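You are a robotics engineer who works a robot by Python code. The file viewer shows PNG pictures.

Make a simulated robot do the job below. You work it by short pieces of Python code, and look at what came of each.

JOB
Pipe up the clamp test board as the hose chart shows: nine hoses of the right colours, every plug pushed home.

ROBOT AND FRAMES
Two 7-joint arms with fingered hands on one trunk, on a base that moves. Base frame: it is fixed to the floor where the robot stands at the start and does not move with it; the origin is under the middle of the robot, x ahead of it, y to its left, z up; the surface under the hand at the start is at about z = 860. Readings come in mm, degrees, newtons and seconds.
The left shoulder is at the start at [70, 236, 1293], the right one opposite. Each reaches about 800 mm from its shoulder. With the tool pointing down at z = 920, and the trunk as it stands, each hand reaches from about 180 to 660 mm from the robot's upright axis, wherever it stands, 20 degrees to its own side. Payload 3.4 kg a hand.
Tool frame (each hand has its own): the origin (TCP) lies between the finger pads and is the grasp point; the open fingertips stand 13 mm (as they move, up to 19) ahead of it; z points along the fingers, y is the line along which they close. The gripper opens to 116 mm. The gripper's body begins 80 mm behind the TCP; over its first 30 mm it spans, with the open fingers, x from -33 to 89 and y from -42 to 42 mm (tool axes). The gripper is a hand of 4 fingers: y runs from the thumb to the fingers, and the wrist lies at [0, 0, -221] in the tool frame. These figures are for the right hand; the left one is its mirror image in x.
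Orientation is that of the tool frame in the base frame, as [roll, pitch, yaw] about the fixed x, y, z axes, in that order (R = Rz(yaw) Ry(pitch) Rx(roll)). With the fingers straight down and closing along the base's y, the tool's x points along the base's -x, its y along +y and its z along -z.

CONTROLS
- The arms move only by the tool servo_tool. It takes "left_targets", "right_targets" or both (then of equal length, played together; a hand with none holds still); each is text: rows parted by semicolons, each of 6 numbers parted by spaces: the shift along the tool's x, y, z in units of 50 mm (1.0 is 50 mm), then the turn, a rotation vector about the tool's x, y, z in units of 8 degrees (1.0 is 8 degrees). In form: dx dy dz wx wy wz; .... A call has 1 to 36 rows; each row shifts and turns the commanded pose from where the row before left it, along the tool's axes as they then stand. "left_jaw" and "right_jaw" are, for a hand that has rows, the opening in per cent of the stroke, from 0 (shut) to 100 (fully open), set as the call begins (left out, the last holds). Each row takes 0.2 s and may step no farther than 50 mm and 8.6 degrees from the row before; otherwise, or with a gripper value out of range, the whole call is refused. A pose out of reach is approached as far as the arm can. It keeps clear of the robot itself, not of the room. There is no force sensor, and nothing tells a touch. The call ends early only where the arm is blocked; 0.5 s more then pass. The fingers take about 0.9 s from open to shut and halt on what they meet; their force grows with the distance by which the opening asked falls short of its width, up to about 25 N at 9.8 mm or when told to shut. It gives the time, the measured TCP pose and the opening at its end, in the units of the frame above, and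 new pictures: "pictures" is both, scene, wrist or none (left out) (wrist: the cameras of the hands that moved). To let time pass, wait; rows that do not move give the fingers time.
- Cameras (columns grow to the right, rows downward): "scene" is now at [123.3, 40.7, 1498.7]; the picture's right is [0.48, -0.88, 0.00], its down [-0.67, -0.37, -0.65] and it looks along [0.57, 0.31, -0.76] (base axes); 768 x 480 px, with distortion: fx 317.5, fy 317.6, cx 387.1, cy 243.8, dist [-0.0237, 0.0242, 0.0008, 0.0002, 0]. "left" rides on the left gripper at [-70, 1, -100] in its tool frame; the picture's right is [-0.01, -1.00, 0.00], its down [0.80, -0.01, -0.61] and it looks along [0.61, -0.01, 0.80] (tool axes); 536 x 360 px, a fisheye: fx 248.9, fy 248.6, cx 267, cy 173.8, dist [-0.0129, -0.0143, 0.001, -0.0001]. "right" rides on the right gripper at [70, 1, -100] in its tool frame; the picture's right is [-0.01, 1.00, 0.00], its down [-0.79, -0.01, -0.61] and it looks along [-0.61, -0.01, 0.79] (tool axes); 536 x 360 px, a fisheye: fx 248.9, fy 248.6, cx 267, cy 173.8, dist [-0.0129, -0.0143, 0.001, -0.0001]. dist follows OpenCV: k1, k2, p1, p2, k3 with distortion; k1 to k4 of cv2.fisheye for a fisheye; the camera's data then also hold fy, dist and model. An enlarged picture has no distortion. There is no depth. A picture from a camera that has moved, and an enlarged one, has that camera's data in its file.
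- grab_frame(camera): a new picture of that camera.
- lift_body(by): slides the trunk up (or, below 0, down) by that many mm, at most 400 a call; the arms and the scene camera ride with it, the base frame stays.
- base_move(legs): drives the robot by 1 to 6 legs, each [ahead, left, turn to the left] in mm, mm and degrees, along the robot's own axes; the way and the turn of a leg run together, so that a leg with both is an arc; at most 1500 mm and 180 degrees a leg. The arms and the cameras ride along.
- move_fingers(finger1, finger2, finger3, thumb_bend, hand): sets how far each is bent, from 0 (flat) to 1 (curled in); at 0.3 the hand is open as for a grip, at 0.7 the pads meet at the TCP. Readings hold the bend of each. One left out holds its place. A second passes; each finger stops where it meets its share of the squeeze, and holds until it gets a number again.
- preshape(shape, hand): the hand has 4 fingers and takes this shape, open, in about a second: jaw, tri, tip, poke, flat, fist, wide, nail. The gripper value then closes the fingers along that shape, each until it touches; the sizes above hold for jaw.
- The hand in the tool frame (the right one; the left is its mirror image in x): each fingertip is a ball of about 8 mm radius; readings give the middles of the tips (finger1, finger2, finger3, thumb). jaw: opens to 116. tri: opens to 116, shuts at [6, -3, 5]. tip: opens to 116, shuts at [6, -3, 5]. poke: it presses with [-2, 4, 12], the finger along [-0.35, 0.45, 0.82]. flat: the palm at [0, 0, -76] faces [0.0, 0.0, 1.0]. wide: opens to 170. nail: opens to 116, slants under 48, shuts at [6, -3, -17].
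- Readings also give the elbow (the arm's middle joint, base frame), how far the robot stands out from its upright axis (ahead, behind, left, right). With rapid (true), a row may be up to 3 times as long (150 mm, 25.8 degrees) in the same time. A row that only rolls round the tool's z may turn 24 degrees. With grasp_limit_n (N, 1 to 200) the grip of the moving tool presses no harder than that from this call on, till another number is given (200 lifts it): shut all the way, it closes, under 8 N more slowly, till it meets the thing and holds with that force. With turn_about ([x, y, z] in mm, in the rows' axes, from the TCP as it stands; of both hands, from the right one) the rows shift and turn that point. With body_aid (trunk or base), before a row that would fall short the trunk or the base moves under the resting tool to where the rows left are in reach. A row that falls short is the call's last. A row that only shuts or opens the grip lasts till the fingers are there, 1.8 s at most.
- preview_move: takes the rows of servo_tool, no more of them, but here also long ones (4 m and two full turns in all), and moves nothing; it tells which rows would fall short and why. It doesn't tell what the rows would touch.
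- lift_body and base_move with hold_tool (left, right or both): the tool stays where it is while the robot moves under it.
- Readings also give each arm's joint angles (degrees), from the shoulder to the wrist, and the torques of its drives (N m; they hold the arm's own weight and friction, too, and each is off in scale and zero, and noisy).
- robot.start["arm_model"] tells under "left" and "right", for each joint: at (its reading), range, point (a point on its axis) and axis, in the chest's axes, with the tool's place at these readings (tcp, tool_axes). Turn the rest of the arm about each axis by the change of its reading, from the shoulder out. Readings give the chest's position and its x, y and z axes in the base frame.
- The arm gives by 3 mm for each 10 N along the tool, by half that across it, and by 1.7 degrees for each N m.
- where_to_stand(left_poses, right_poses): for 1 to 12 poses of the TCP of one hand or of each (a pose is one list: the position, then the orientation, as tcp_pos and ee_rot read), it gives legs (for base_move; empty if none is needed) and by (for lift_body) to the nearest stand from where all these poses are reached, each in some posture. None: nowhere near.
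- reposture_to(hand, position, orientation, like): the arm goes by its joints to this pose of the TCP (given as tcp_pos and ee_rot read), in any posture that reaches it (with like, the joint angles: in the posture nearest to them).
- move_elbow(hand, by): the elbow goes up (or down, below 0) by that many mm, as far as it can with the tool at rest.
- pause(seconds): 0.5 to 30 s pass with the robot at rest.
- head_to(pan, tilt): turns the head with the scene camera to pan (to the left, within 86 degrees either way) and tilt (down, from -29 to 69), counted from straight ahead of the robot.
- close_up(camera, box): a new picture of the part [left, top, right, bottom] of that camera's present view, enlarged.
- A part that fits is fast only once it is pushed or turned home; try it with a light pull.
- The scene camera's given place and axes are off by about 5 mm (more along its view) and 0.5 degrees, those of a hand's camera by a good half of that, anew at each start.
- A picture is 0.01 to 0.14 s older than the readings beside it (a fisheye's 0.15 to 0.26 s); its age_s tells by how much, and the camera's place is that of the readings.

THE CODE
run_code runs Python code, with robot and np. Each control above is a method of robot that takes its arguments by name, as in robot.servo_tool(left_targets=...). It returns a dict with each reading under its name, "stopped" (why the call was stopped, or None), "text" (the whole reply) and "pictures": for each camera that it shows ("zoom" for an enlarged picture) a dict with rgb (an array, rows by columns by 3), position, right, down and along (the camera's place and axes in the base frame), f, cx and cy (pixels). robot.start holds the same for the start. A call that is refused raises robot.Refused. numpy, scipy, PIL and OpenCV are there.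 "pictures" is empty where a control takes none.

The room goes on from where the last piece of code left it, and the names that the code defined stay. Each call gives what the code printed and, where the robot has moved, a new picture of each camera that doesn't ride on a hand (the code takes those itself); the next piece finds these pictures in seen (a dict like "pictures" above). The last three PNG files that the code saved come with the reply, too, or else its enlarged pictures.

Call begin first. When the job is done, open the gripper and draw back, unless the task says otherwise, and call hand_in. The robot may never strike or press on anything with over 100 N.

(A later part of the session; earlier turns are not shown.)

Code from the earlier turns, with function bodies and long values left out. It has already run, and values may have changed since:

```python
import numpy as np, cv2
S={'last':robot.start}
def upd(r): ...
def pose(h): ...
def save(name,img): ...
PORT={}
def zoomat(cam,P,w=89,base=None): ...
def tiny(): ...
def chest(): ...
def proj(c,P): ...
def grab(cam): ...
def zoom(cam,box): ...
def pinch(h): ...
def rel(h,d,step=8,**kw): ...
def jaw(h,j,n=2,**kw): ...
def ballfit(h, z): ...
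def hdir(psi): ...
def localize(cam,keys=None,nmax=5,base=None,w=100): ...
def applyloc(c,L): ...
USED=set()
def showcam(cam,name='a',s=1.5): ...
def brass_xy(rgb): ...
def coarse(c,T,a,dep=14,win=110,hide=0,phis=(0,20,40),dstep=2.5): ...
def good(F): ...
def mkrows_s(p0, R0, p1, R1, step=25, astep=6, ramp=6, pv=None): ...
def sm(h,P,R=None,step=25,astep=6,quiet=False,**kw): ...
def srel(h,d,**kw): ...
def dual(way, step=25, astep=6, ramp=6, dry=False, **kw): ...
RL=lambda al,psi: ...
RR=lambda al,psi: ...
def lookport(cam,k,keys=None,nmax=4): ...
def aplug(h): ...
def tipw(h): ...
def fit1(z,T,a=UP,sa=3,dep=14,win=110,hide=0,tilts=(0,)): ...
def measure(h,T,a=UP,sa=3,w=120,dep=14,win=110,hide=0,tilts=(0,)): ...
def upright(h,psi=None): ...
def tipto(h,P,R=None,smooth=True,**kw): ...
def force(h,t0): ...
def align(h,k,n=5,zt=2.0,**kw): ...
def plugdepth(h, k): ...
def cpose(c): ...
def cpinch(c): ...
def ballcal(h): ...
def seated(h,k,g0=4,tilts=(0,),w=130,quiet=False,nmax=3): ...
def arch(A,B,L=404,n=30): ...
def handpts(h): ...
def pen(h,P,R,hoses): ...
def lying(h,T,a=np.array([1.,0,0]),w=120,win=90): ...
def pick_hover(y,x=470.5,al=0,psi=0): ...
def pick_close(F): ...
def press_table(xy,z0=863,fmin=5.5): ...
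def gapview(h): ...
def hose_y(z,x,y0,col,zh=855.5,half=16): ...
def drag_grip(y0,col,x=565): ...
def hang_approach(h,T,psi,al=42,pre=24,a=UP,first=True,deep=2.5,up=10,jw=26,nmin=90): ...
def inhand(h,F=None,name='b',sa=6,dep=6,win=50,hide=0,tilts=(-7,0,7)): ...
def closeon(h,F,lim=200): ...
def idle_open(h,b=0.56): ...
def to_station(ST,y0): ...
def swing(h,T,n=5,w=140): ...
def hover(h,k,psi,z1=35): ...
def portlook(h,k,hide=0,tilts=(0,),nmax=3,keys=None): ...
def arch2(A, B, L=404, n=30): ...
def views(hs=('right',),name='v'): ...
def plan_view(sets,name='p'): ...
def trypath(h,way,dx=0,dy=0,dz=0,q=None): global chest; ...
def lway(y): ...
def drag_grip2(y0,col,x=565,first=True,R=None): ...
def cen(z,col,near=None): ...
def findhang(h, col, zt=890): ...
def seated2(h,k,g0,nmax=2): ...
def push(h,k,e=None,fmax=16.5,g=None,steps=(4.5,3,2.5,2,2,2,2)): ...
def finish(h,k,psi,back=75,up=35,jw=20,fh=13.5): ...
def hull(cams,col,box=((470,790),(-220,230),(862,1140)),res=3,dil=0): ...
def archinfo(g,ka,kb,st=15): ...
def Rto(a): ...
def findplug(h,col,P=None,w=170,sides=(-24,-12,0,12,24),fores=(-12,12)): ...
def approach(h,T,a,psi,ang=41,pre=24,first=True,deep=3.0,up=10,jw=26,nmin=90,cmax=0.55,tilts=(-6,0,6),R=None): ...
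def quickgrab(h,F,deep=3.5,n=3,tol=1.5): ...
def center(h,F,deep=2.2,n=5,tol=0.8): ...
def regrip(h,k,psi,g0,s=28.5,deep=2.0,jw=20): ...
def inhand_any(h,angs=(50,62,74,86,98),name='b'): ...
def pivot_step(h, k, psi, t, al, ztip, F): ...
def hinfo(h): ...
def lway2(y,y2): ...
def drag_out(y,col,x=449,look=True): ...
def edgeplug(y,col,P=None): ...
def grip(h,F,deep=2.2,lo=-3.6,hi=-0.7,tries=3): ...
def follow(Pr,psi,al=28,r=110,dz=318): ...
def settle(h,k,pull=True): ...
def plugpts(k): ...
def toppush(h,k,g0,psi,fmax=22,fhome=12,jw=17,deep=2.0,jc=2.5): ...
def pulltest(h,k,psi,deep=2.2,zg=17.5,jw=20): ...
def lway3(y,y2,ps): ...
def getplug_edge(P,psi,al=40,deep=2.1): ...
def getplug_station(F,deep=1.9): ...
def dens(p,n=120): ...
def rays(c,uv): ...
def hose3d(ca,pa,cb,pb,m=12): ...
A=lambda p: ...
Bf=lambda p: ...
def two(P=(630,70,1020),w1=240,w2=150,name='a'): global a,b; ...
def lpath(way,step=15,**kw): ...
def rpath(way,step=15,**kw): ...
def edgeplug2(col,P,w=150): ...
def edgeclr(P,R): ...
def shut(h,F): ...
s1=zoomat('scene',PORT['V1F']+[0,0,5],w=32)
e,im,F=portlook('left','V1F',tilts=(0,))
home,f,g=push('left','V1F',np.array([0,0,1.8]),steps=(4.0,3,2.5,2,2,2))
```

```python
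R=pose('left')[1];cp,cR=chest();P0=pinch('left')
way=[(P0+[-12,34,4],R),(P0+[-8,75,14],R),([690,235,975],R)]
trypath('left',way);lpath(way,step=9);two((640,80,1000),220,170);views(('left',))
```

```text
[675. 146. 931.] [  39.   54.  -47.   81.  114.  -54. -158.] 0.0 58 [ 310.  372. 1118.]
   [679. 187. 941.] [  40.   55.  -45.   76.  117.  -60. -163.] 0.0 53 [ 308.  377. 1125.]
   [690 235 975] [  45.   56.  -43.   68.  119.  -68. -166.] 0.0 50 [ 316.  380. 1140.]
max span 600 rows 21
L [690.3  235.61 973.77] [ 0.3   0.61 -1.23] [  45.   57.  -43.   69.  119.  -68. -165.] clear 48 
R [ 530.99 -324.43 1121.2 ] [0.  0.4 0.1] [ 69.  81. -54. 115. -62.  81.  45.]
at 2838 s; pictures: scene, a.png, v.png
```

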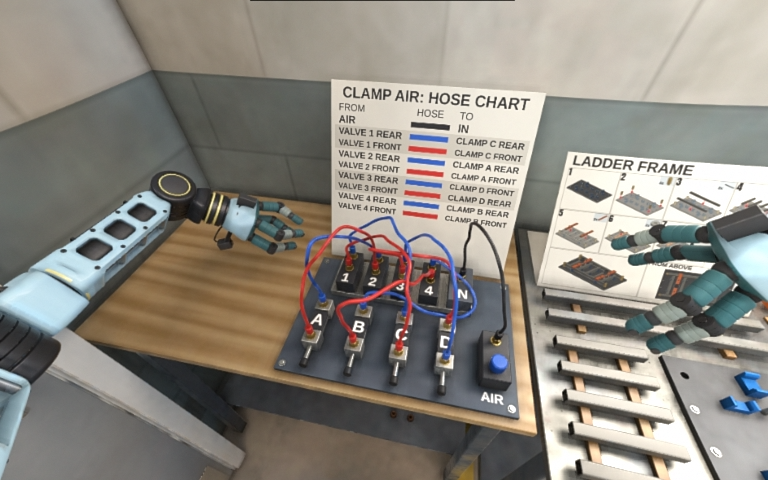

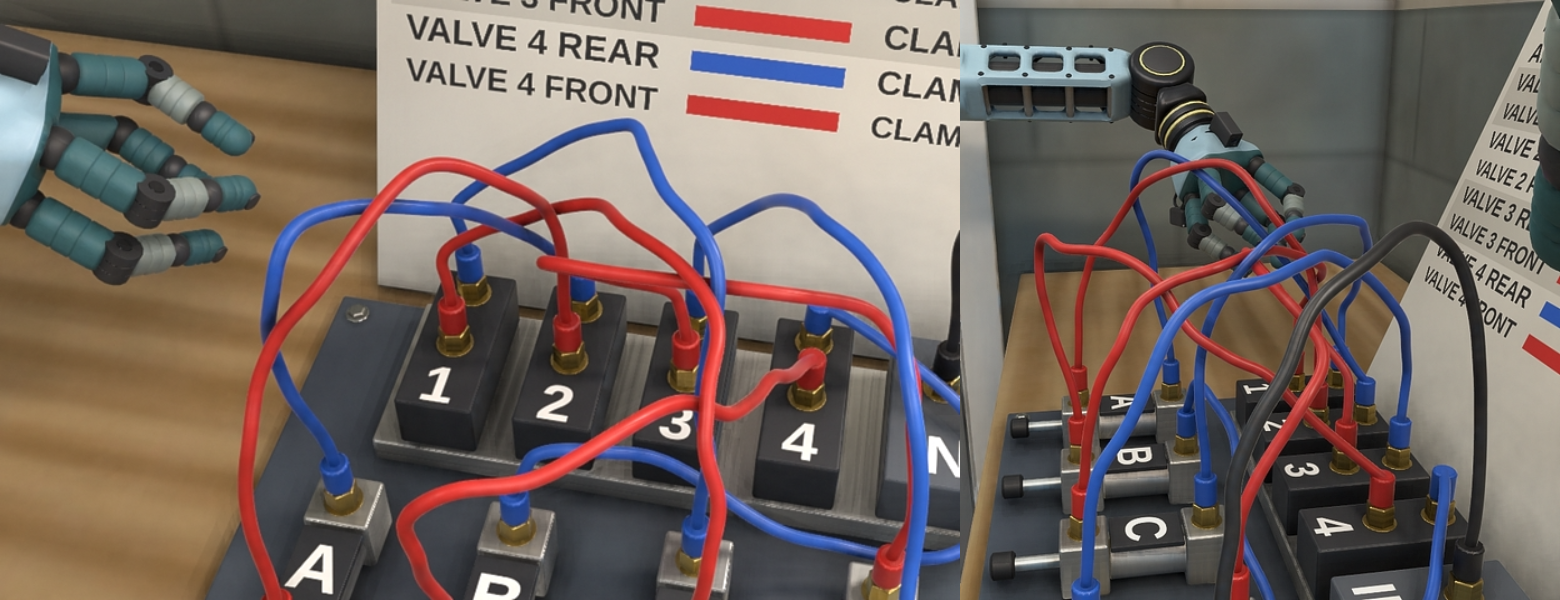

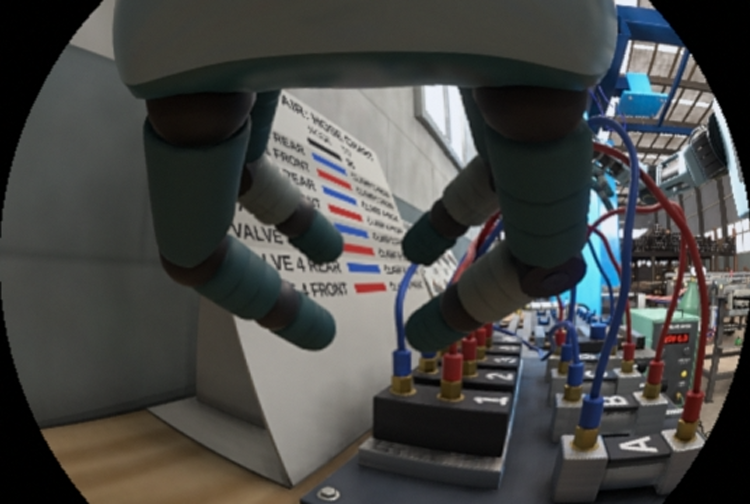

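```python
def sheet(cam,keys,w,name,cols=6,sz=250,dz=8):
    b0=grab(cam);ims=[]
    for k in keys:
        z=zoomat(cam,PORT[k]+[0,0,dz],w=w,base=b0);im=z['rgb'];u,v=proj(z,PORT[k]+[0,0,dz])[0];d=np.linalg.norm(PORT[k]-z['position']);hw=int(26*z['f']/d)
        im=cv2.getRectSubPix(np.ascontiguousarray(im),(2*hw,2*hw),(float(u),float(v)));im=cv2.resize(im,(sz,sz),interpolation=cv2.INTER_CUBIC)
        if cam!='scene': im=np.ascontiguousarray(im[::-1,::-1])
        cv2.putText(im,k,(4,22),0,0.7,(255,255,0),2);ims.append(im)
    while len(ims)%cols: ims.append(np.zeros_like(ims[0]))
    save(name,np.vstack([np.hstack(ims[i:i+cols]) for i in range(0,len(ims),cols)]))
jaw('left',100,5)
KEYS=['V1R','V2R','V3R','V4R','IN','AIR','V1F','V2F','V3F','V4F','AR','BR','CR','DR','AF','BF','CF','DF']
sheet('scene',KEYS,64,'a');print(len(USED))
```

```text
18
at 2840 s; pictures: scene, a.png
```

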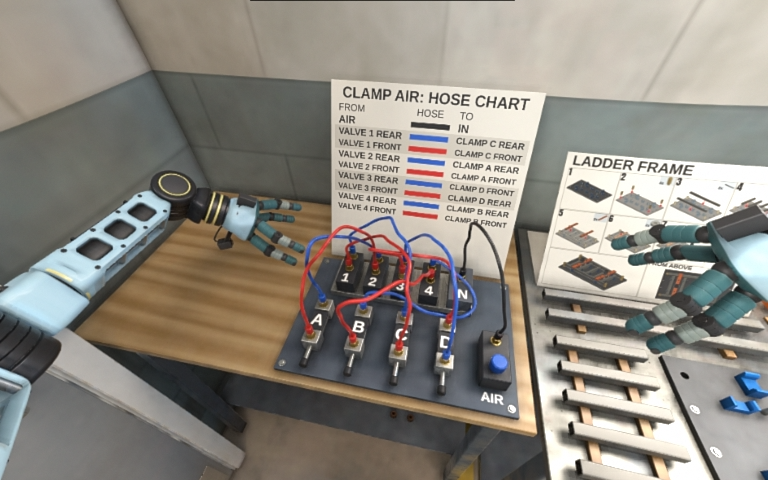

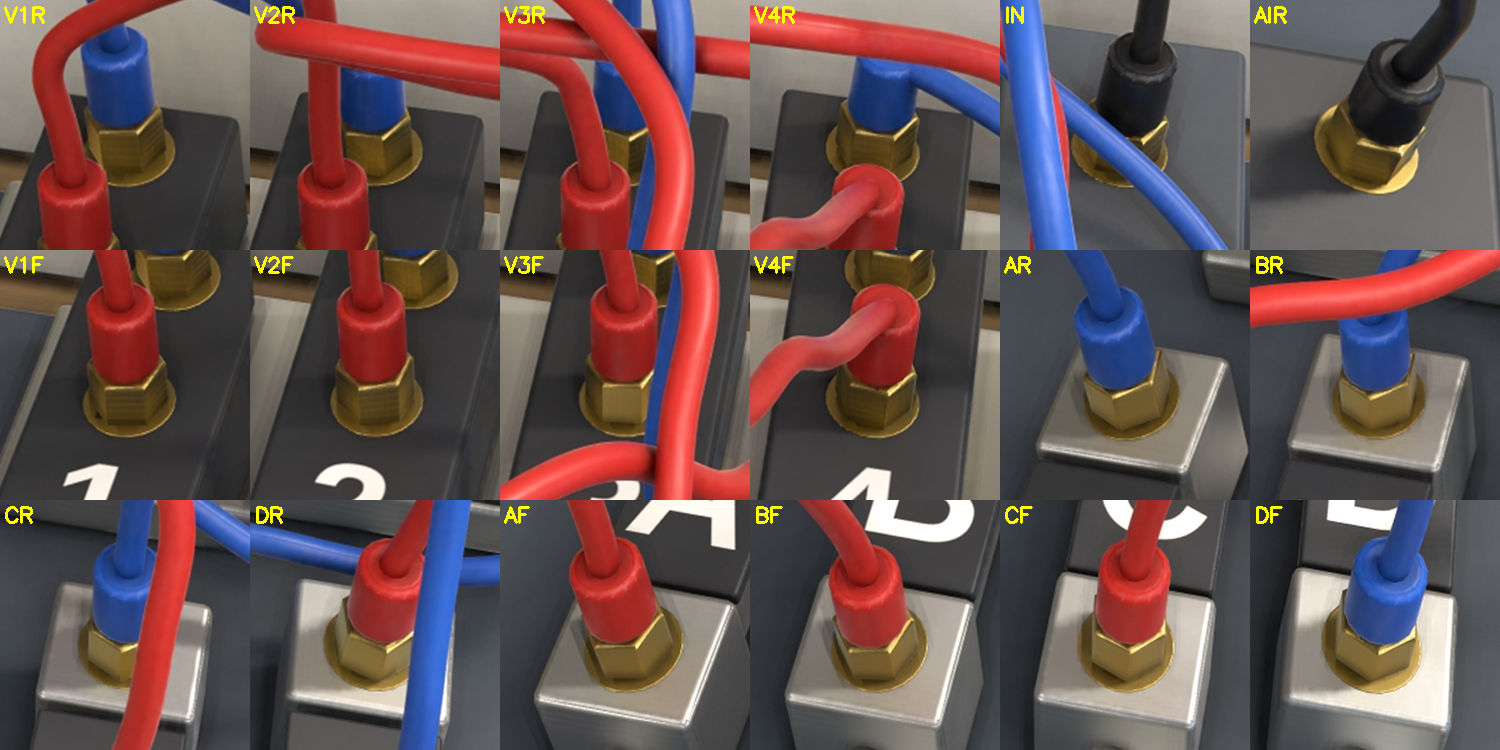

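```python
sheet('left',['V1R','V1F','V2R','V2F','V3R','V3F','AR','AF','BR','BF','CR','CF'],70,'a',cols=6,dz=10)
```

```text
at 2840 s; pictures: a.png
```

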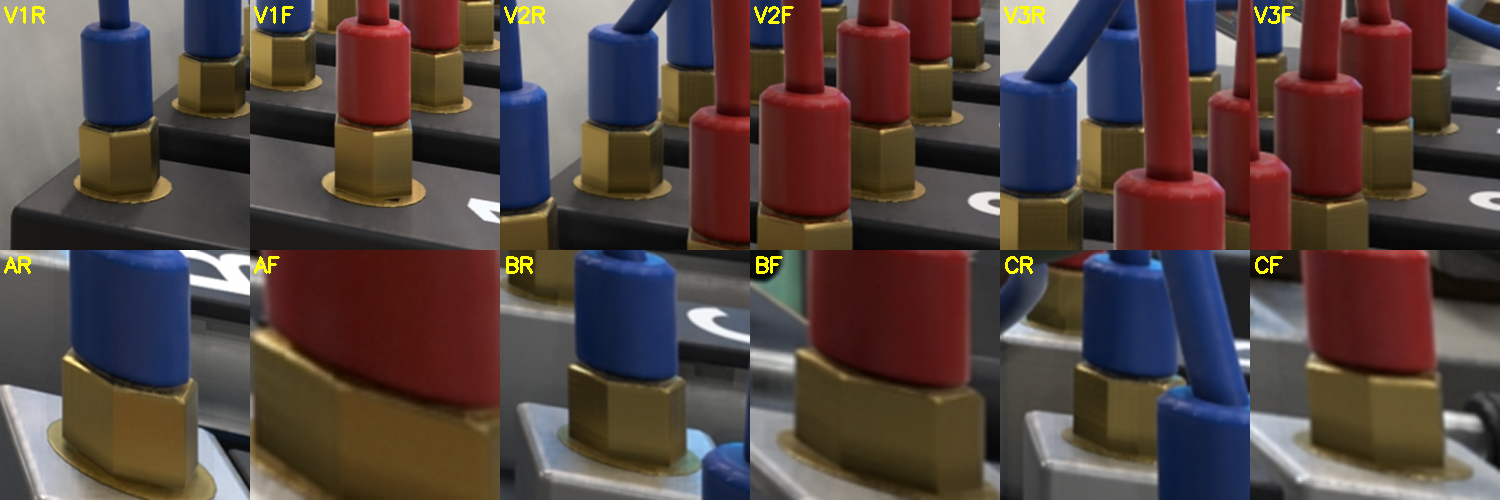

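```python
cp,cR=chest();way=[([700,262,1040],RL(45,-60)),([690,285,1110],RL(32,-50))]
trypath('left',way);lpath(way,step=14)
r=upd(robot.base_move(legs=[[-92,0,0]]));print(r['stopped'],pinch('left'),pinch('right'),chest()[0]);cp,cR=chest()
way=[([410,-250,1080],RR(42,55)),([405,-175,985],RR(48,32))]
trypath('right',way);rpath(way,step=16);upd(robot.pause(seconds=0.6));views(('right',))
sheet('right',['V3R','V3F','V4R','V4F','IN','AIR','DR','DF','CR','CF','BF','AF'],70,'a',cols=6,dz=10)
```

```text
[ 700  262 1040] [  57.   60.  -45.   73.  107.  -73. -147.] 0.0 40 [ 323.  390. 1174.]
   [ 690  285 1110] [  71.   60.  -49.   77.   94.  -86. -126.] 0.0 42 [ 335.  389. 1209.]
max span 630 rows 16
L [ 690.83  284.94 1110.92] [ 0.83 -0.06  0.92] [  71.   60.  -50.   78.   94.  -85. -126.] clear 41 
R [ 530.99 -324.43 1121.2 ] [-0.1  0.   0. ] [ 69.  81. -54. 115. -62.  80.  44.]
None [ 597.03  287.5  1111.14] [ 439.58 -323.53 1119.7 ] [  22.8  -69.4 1242.7]
   [ 410 -250 1080] [ 63.  90. -59. 141. -84.  51.  85.] 0.0  [ 118. -581. 1244.]
   [ 405 -175  985] [  21.   57.  -44.  143. -148.   65.  127.] 24.9  [ 168. -526. 1095.]
max span 631 rows 19
PREVIEW right hand would fall short: row 10, 11, 12, 13, 14, 15, 16, 17, 19 (row 10: joint 4 at its end (1 is at the shoulder); short by 3.0 mm and 1.0 degrees; the last pose is in reach with the trunk moved by 50.0 mm; with body_aid the robot looks for a place from which the rows are in reach)
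right fingertips at the last pose, as now bent (base frame): [[368.0, -118.0, 984.0], [390.0, -106.0, 1012.0], [459.0, -217.0, 1012.0], [438.0, -231.0, 984.0]]
Traceback (most recent call last):
  File "code343", line 6, in <module>
    trypath('right',way);rpath(way,step=16);upd(robot.pause(seconds=0.6));views(('right',))
                         ~~~~~^^^^^^^^^^^^^
  File "code274", line 7, in rpath
    def rpath(way,step=15,**kw): return dual([(None,None,P,R) for P,R in way],step=step,**kw)
                                        ~~~~^^^^^^^^^^^^^^^^^^^^^^^^^^^^^^^^^^^^^^^^^^^^^^^^^
  File "code58", line 23, in dual
    if 'short' in tx or 'in reach' not in tx: print('PREVIEW',tx[:500]);raise RuntimeError('reach')
                                                                        ^^^^^^^^^^^^^^^^^^^^^^^^^^^
RuntimeError: reach
at 2845 s; pictures: scene
```

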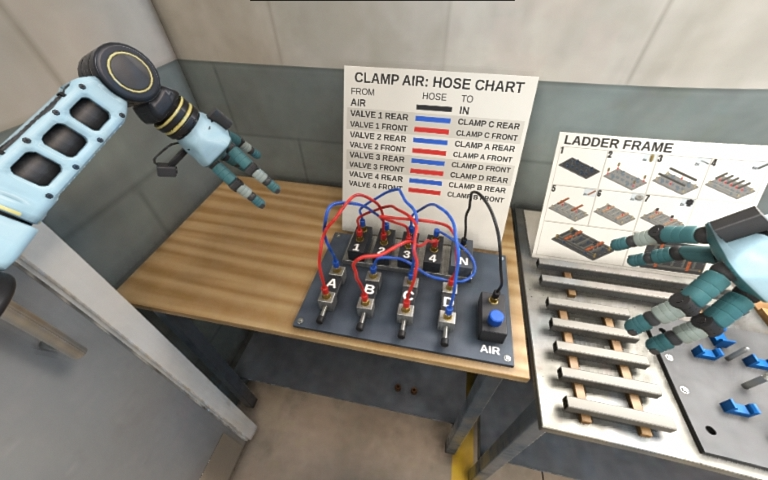

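```python
way=[([455,-290,1070],RR(42,65)),([470,-240,990],RR(50,48))]
trypath('right',way);rpath(way,step=14);upd(robot.pause(seconds=0.6));views(('right',))
sheet('right',['V3R','V3F','V4R','V4F','IN','AIR','DR','DF','CR','CF','BF','AF'],70,'a',cols=6,dz=10)
```

```text
[ 455 -290 1070] [ 62.  85. -60. 124. -69.  56.  57.] 0.0  [ 139. -578. 1232.]
   [ 470 -240  990] [  48.   81.  -66.  131. -111.   31.   95.] 0.0  [ 150. -573. 1203.]
max span 631 rows 17
L [ 596.29  286.81 1111.02] [-0.74 -0.69 -0.12] [  71.   60.  -50.   78.   94.  -85. -126.] clear 59 
R [ 470.07 -240.52  990.78] [ 0.07 -0.52  0.78] [  50.   81.  -68.  132. -110.   31.   94.]
at 2850 s; pictures: scene, v.png, a.png
```

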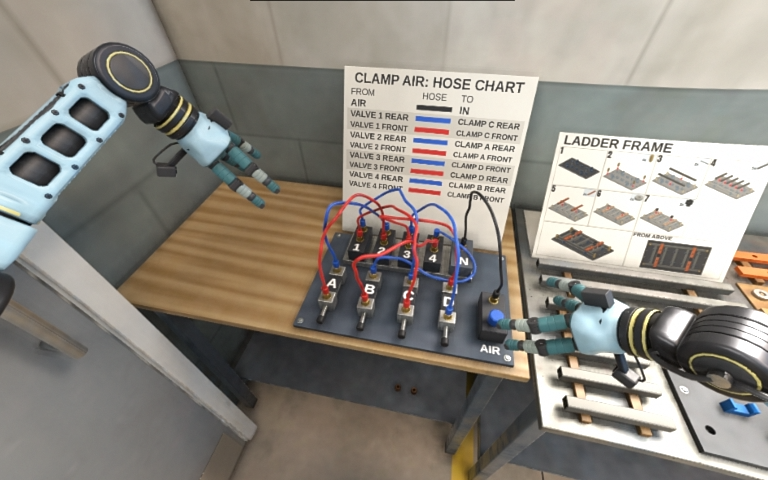

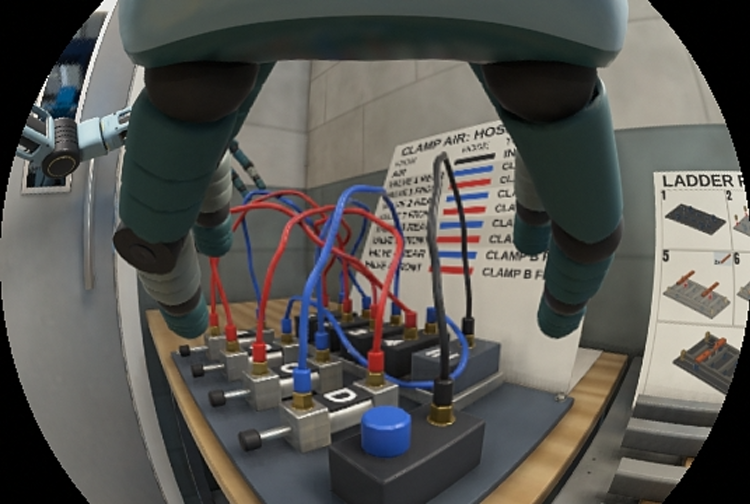

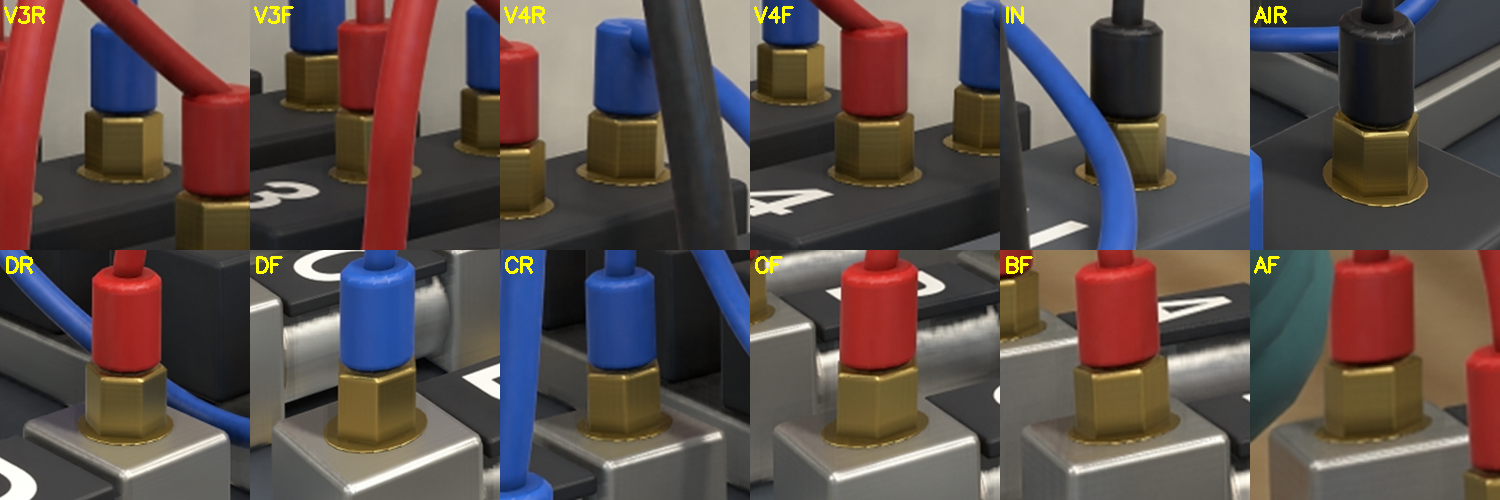

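```python
rpath([([455,-290,1070],RR(42,65)),([430,-335,1140],RR(35,80))],step=16)
way=[([520,330,1150],RL(28,-35))];trypath('left',way);lpath(way,step=16)
upd(robot.pause(seconds=6))
c=zoom('scene',[330,55,550,225]);d=zoom('scene',[270,175,540,375])
save('a',cv2.resize(c['rgb'],None,fx=1.2,fy=1.2,interpolation=cv2.INTER_CUBIC));save('b',cv2.resize(d['rgb'],None,fx=1.8,fy=1.8,interpolation=cv2.INTER_CUBIC))
print(S['last']['left_width'],S['last']['right_width'])
```

```text
max span 644 rows 17
L [ 596.39  286.61 1111.02] [ 0.  -0.2  0.1] [  71.   60.  -50.   78.   94.  -85. -126.] clear 59 
R [ 429.86 -333.33 1140.81] [-0.14  1.67  0.81] [ 68.  83. -49. 115. -59.  83.  44.]
   [ 520  330 1150] [  71.   78.  -47.   95.   97.  -87. -108.] 0.0 48 [ 170.  428. 1236.]
max span 669 rows 12
L [ 520.54  330.64 1148.96] [ 0.54  0.64 -1.04] [  70.   78.  -46.   96.   97.  -88. -107.] clear 49 
R [ 429.94 -333.13 1141.01] [0.08 0.2  0.2 ] [ 68.  83. -49. 115. -59.  84.  44.]
115.8 115.8
at 2863 s; pictures: scene, a.png, b.png
```

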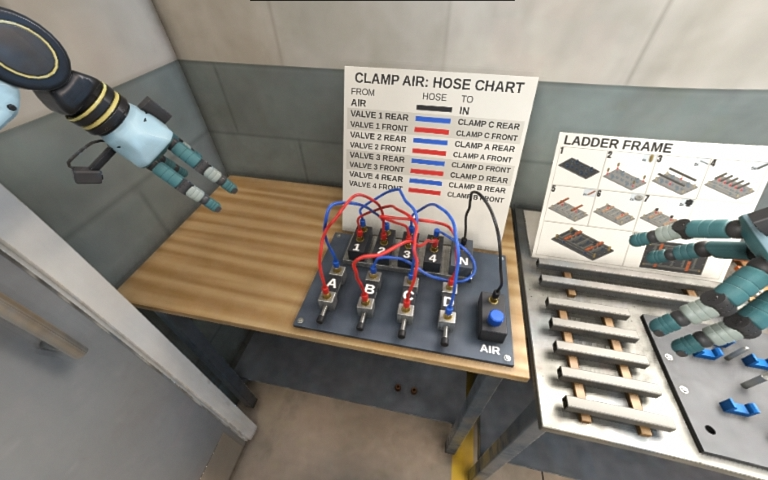

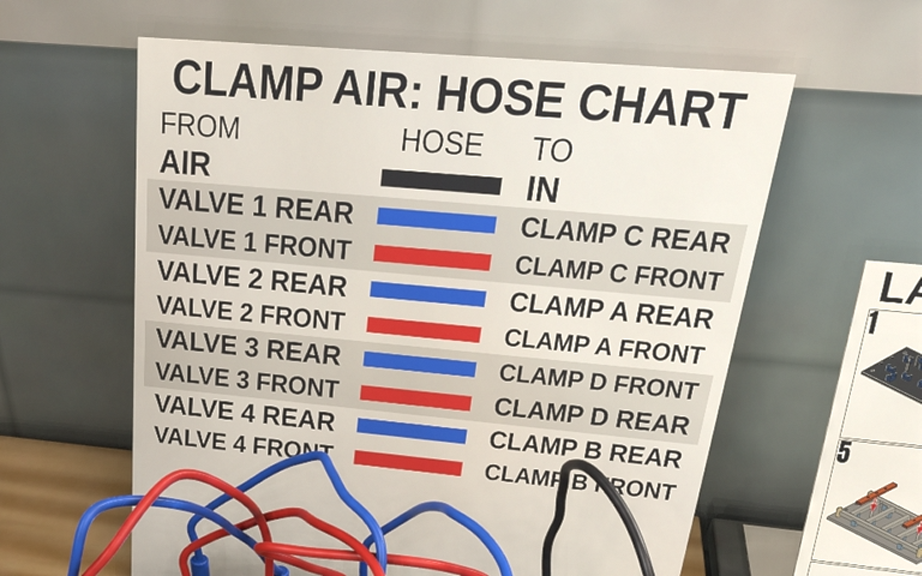

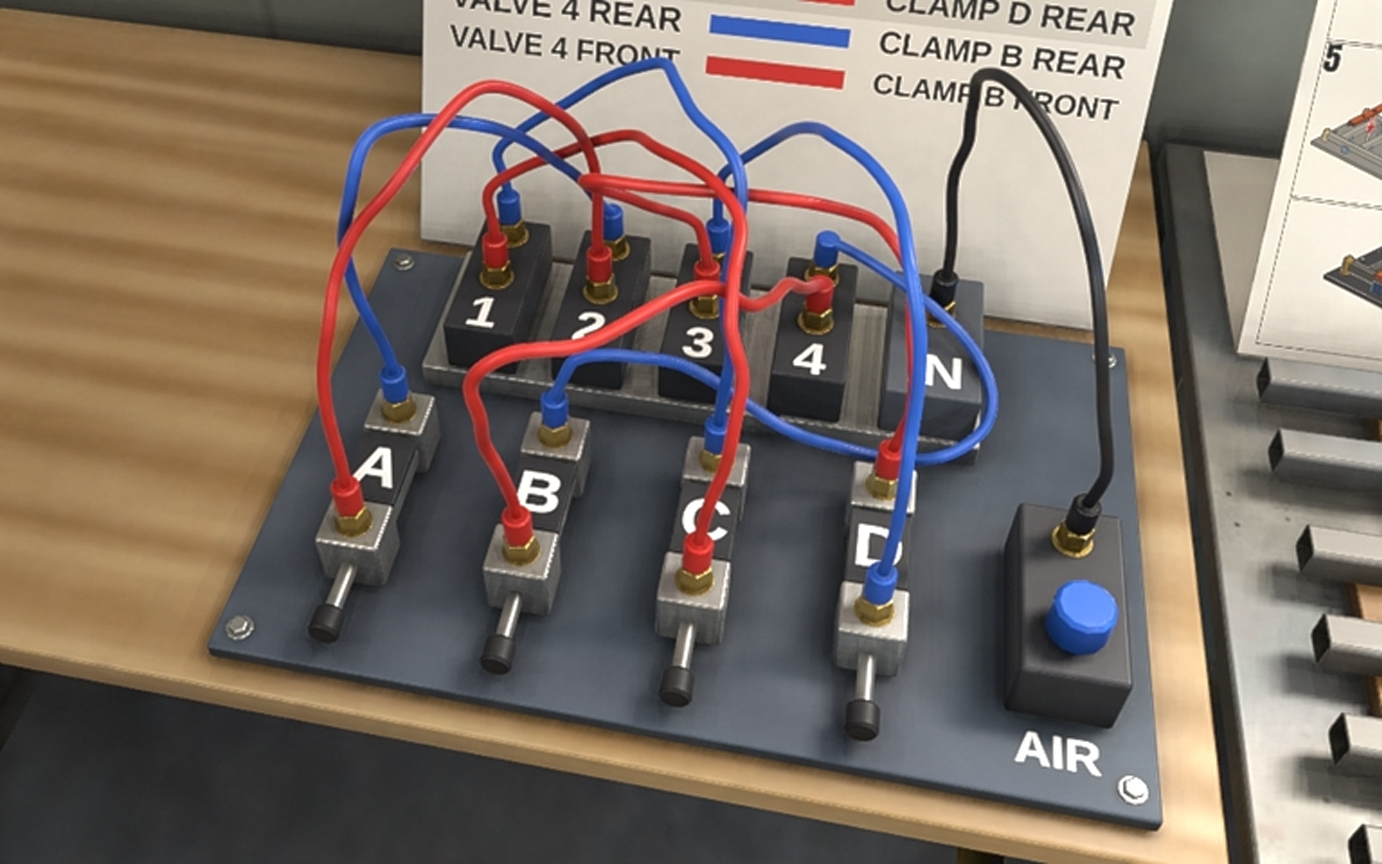

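Request:
hand_in()

```text
Handed in.
```

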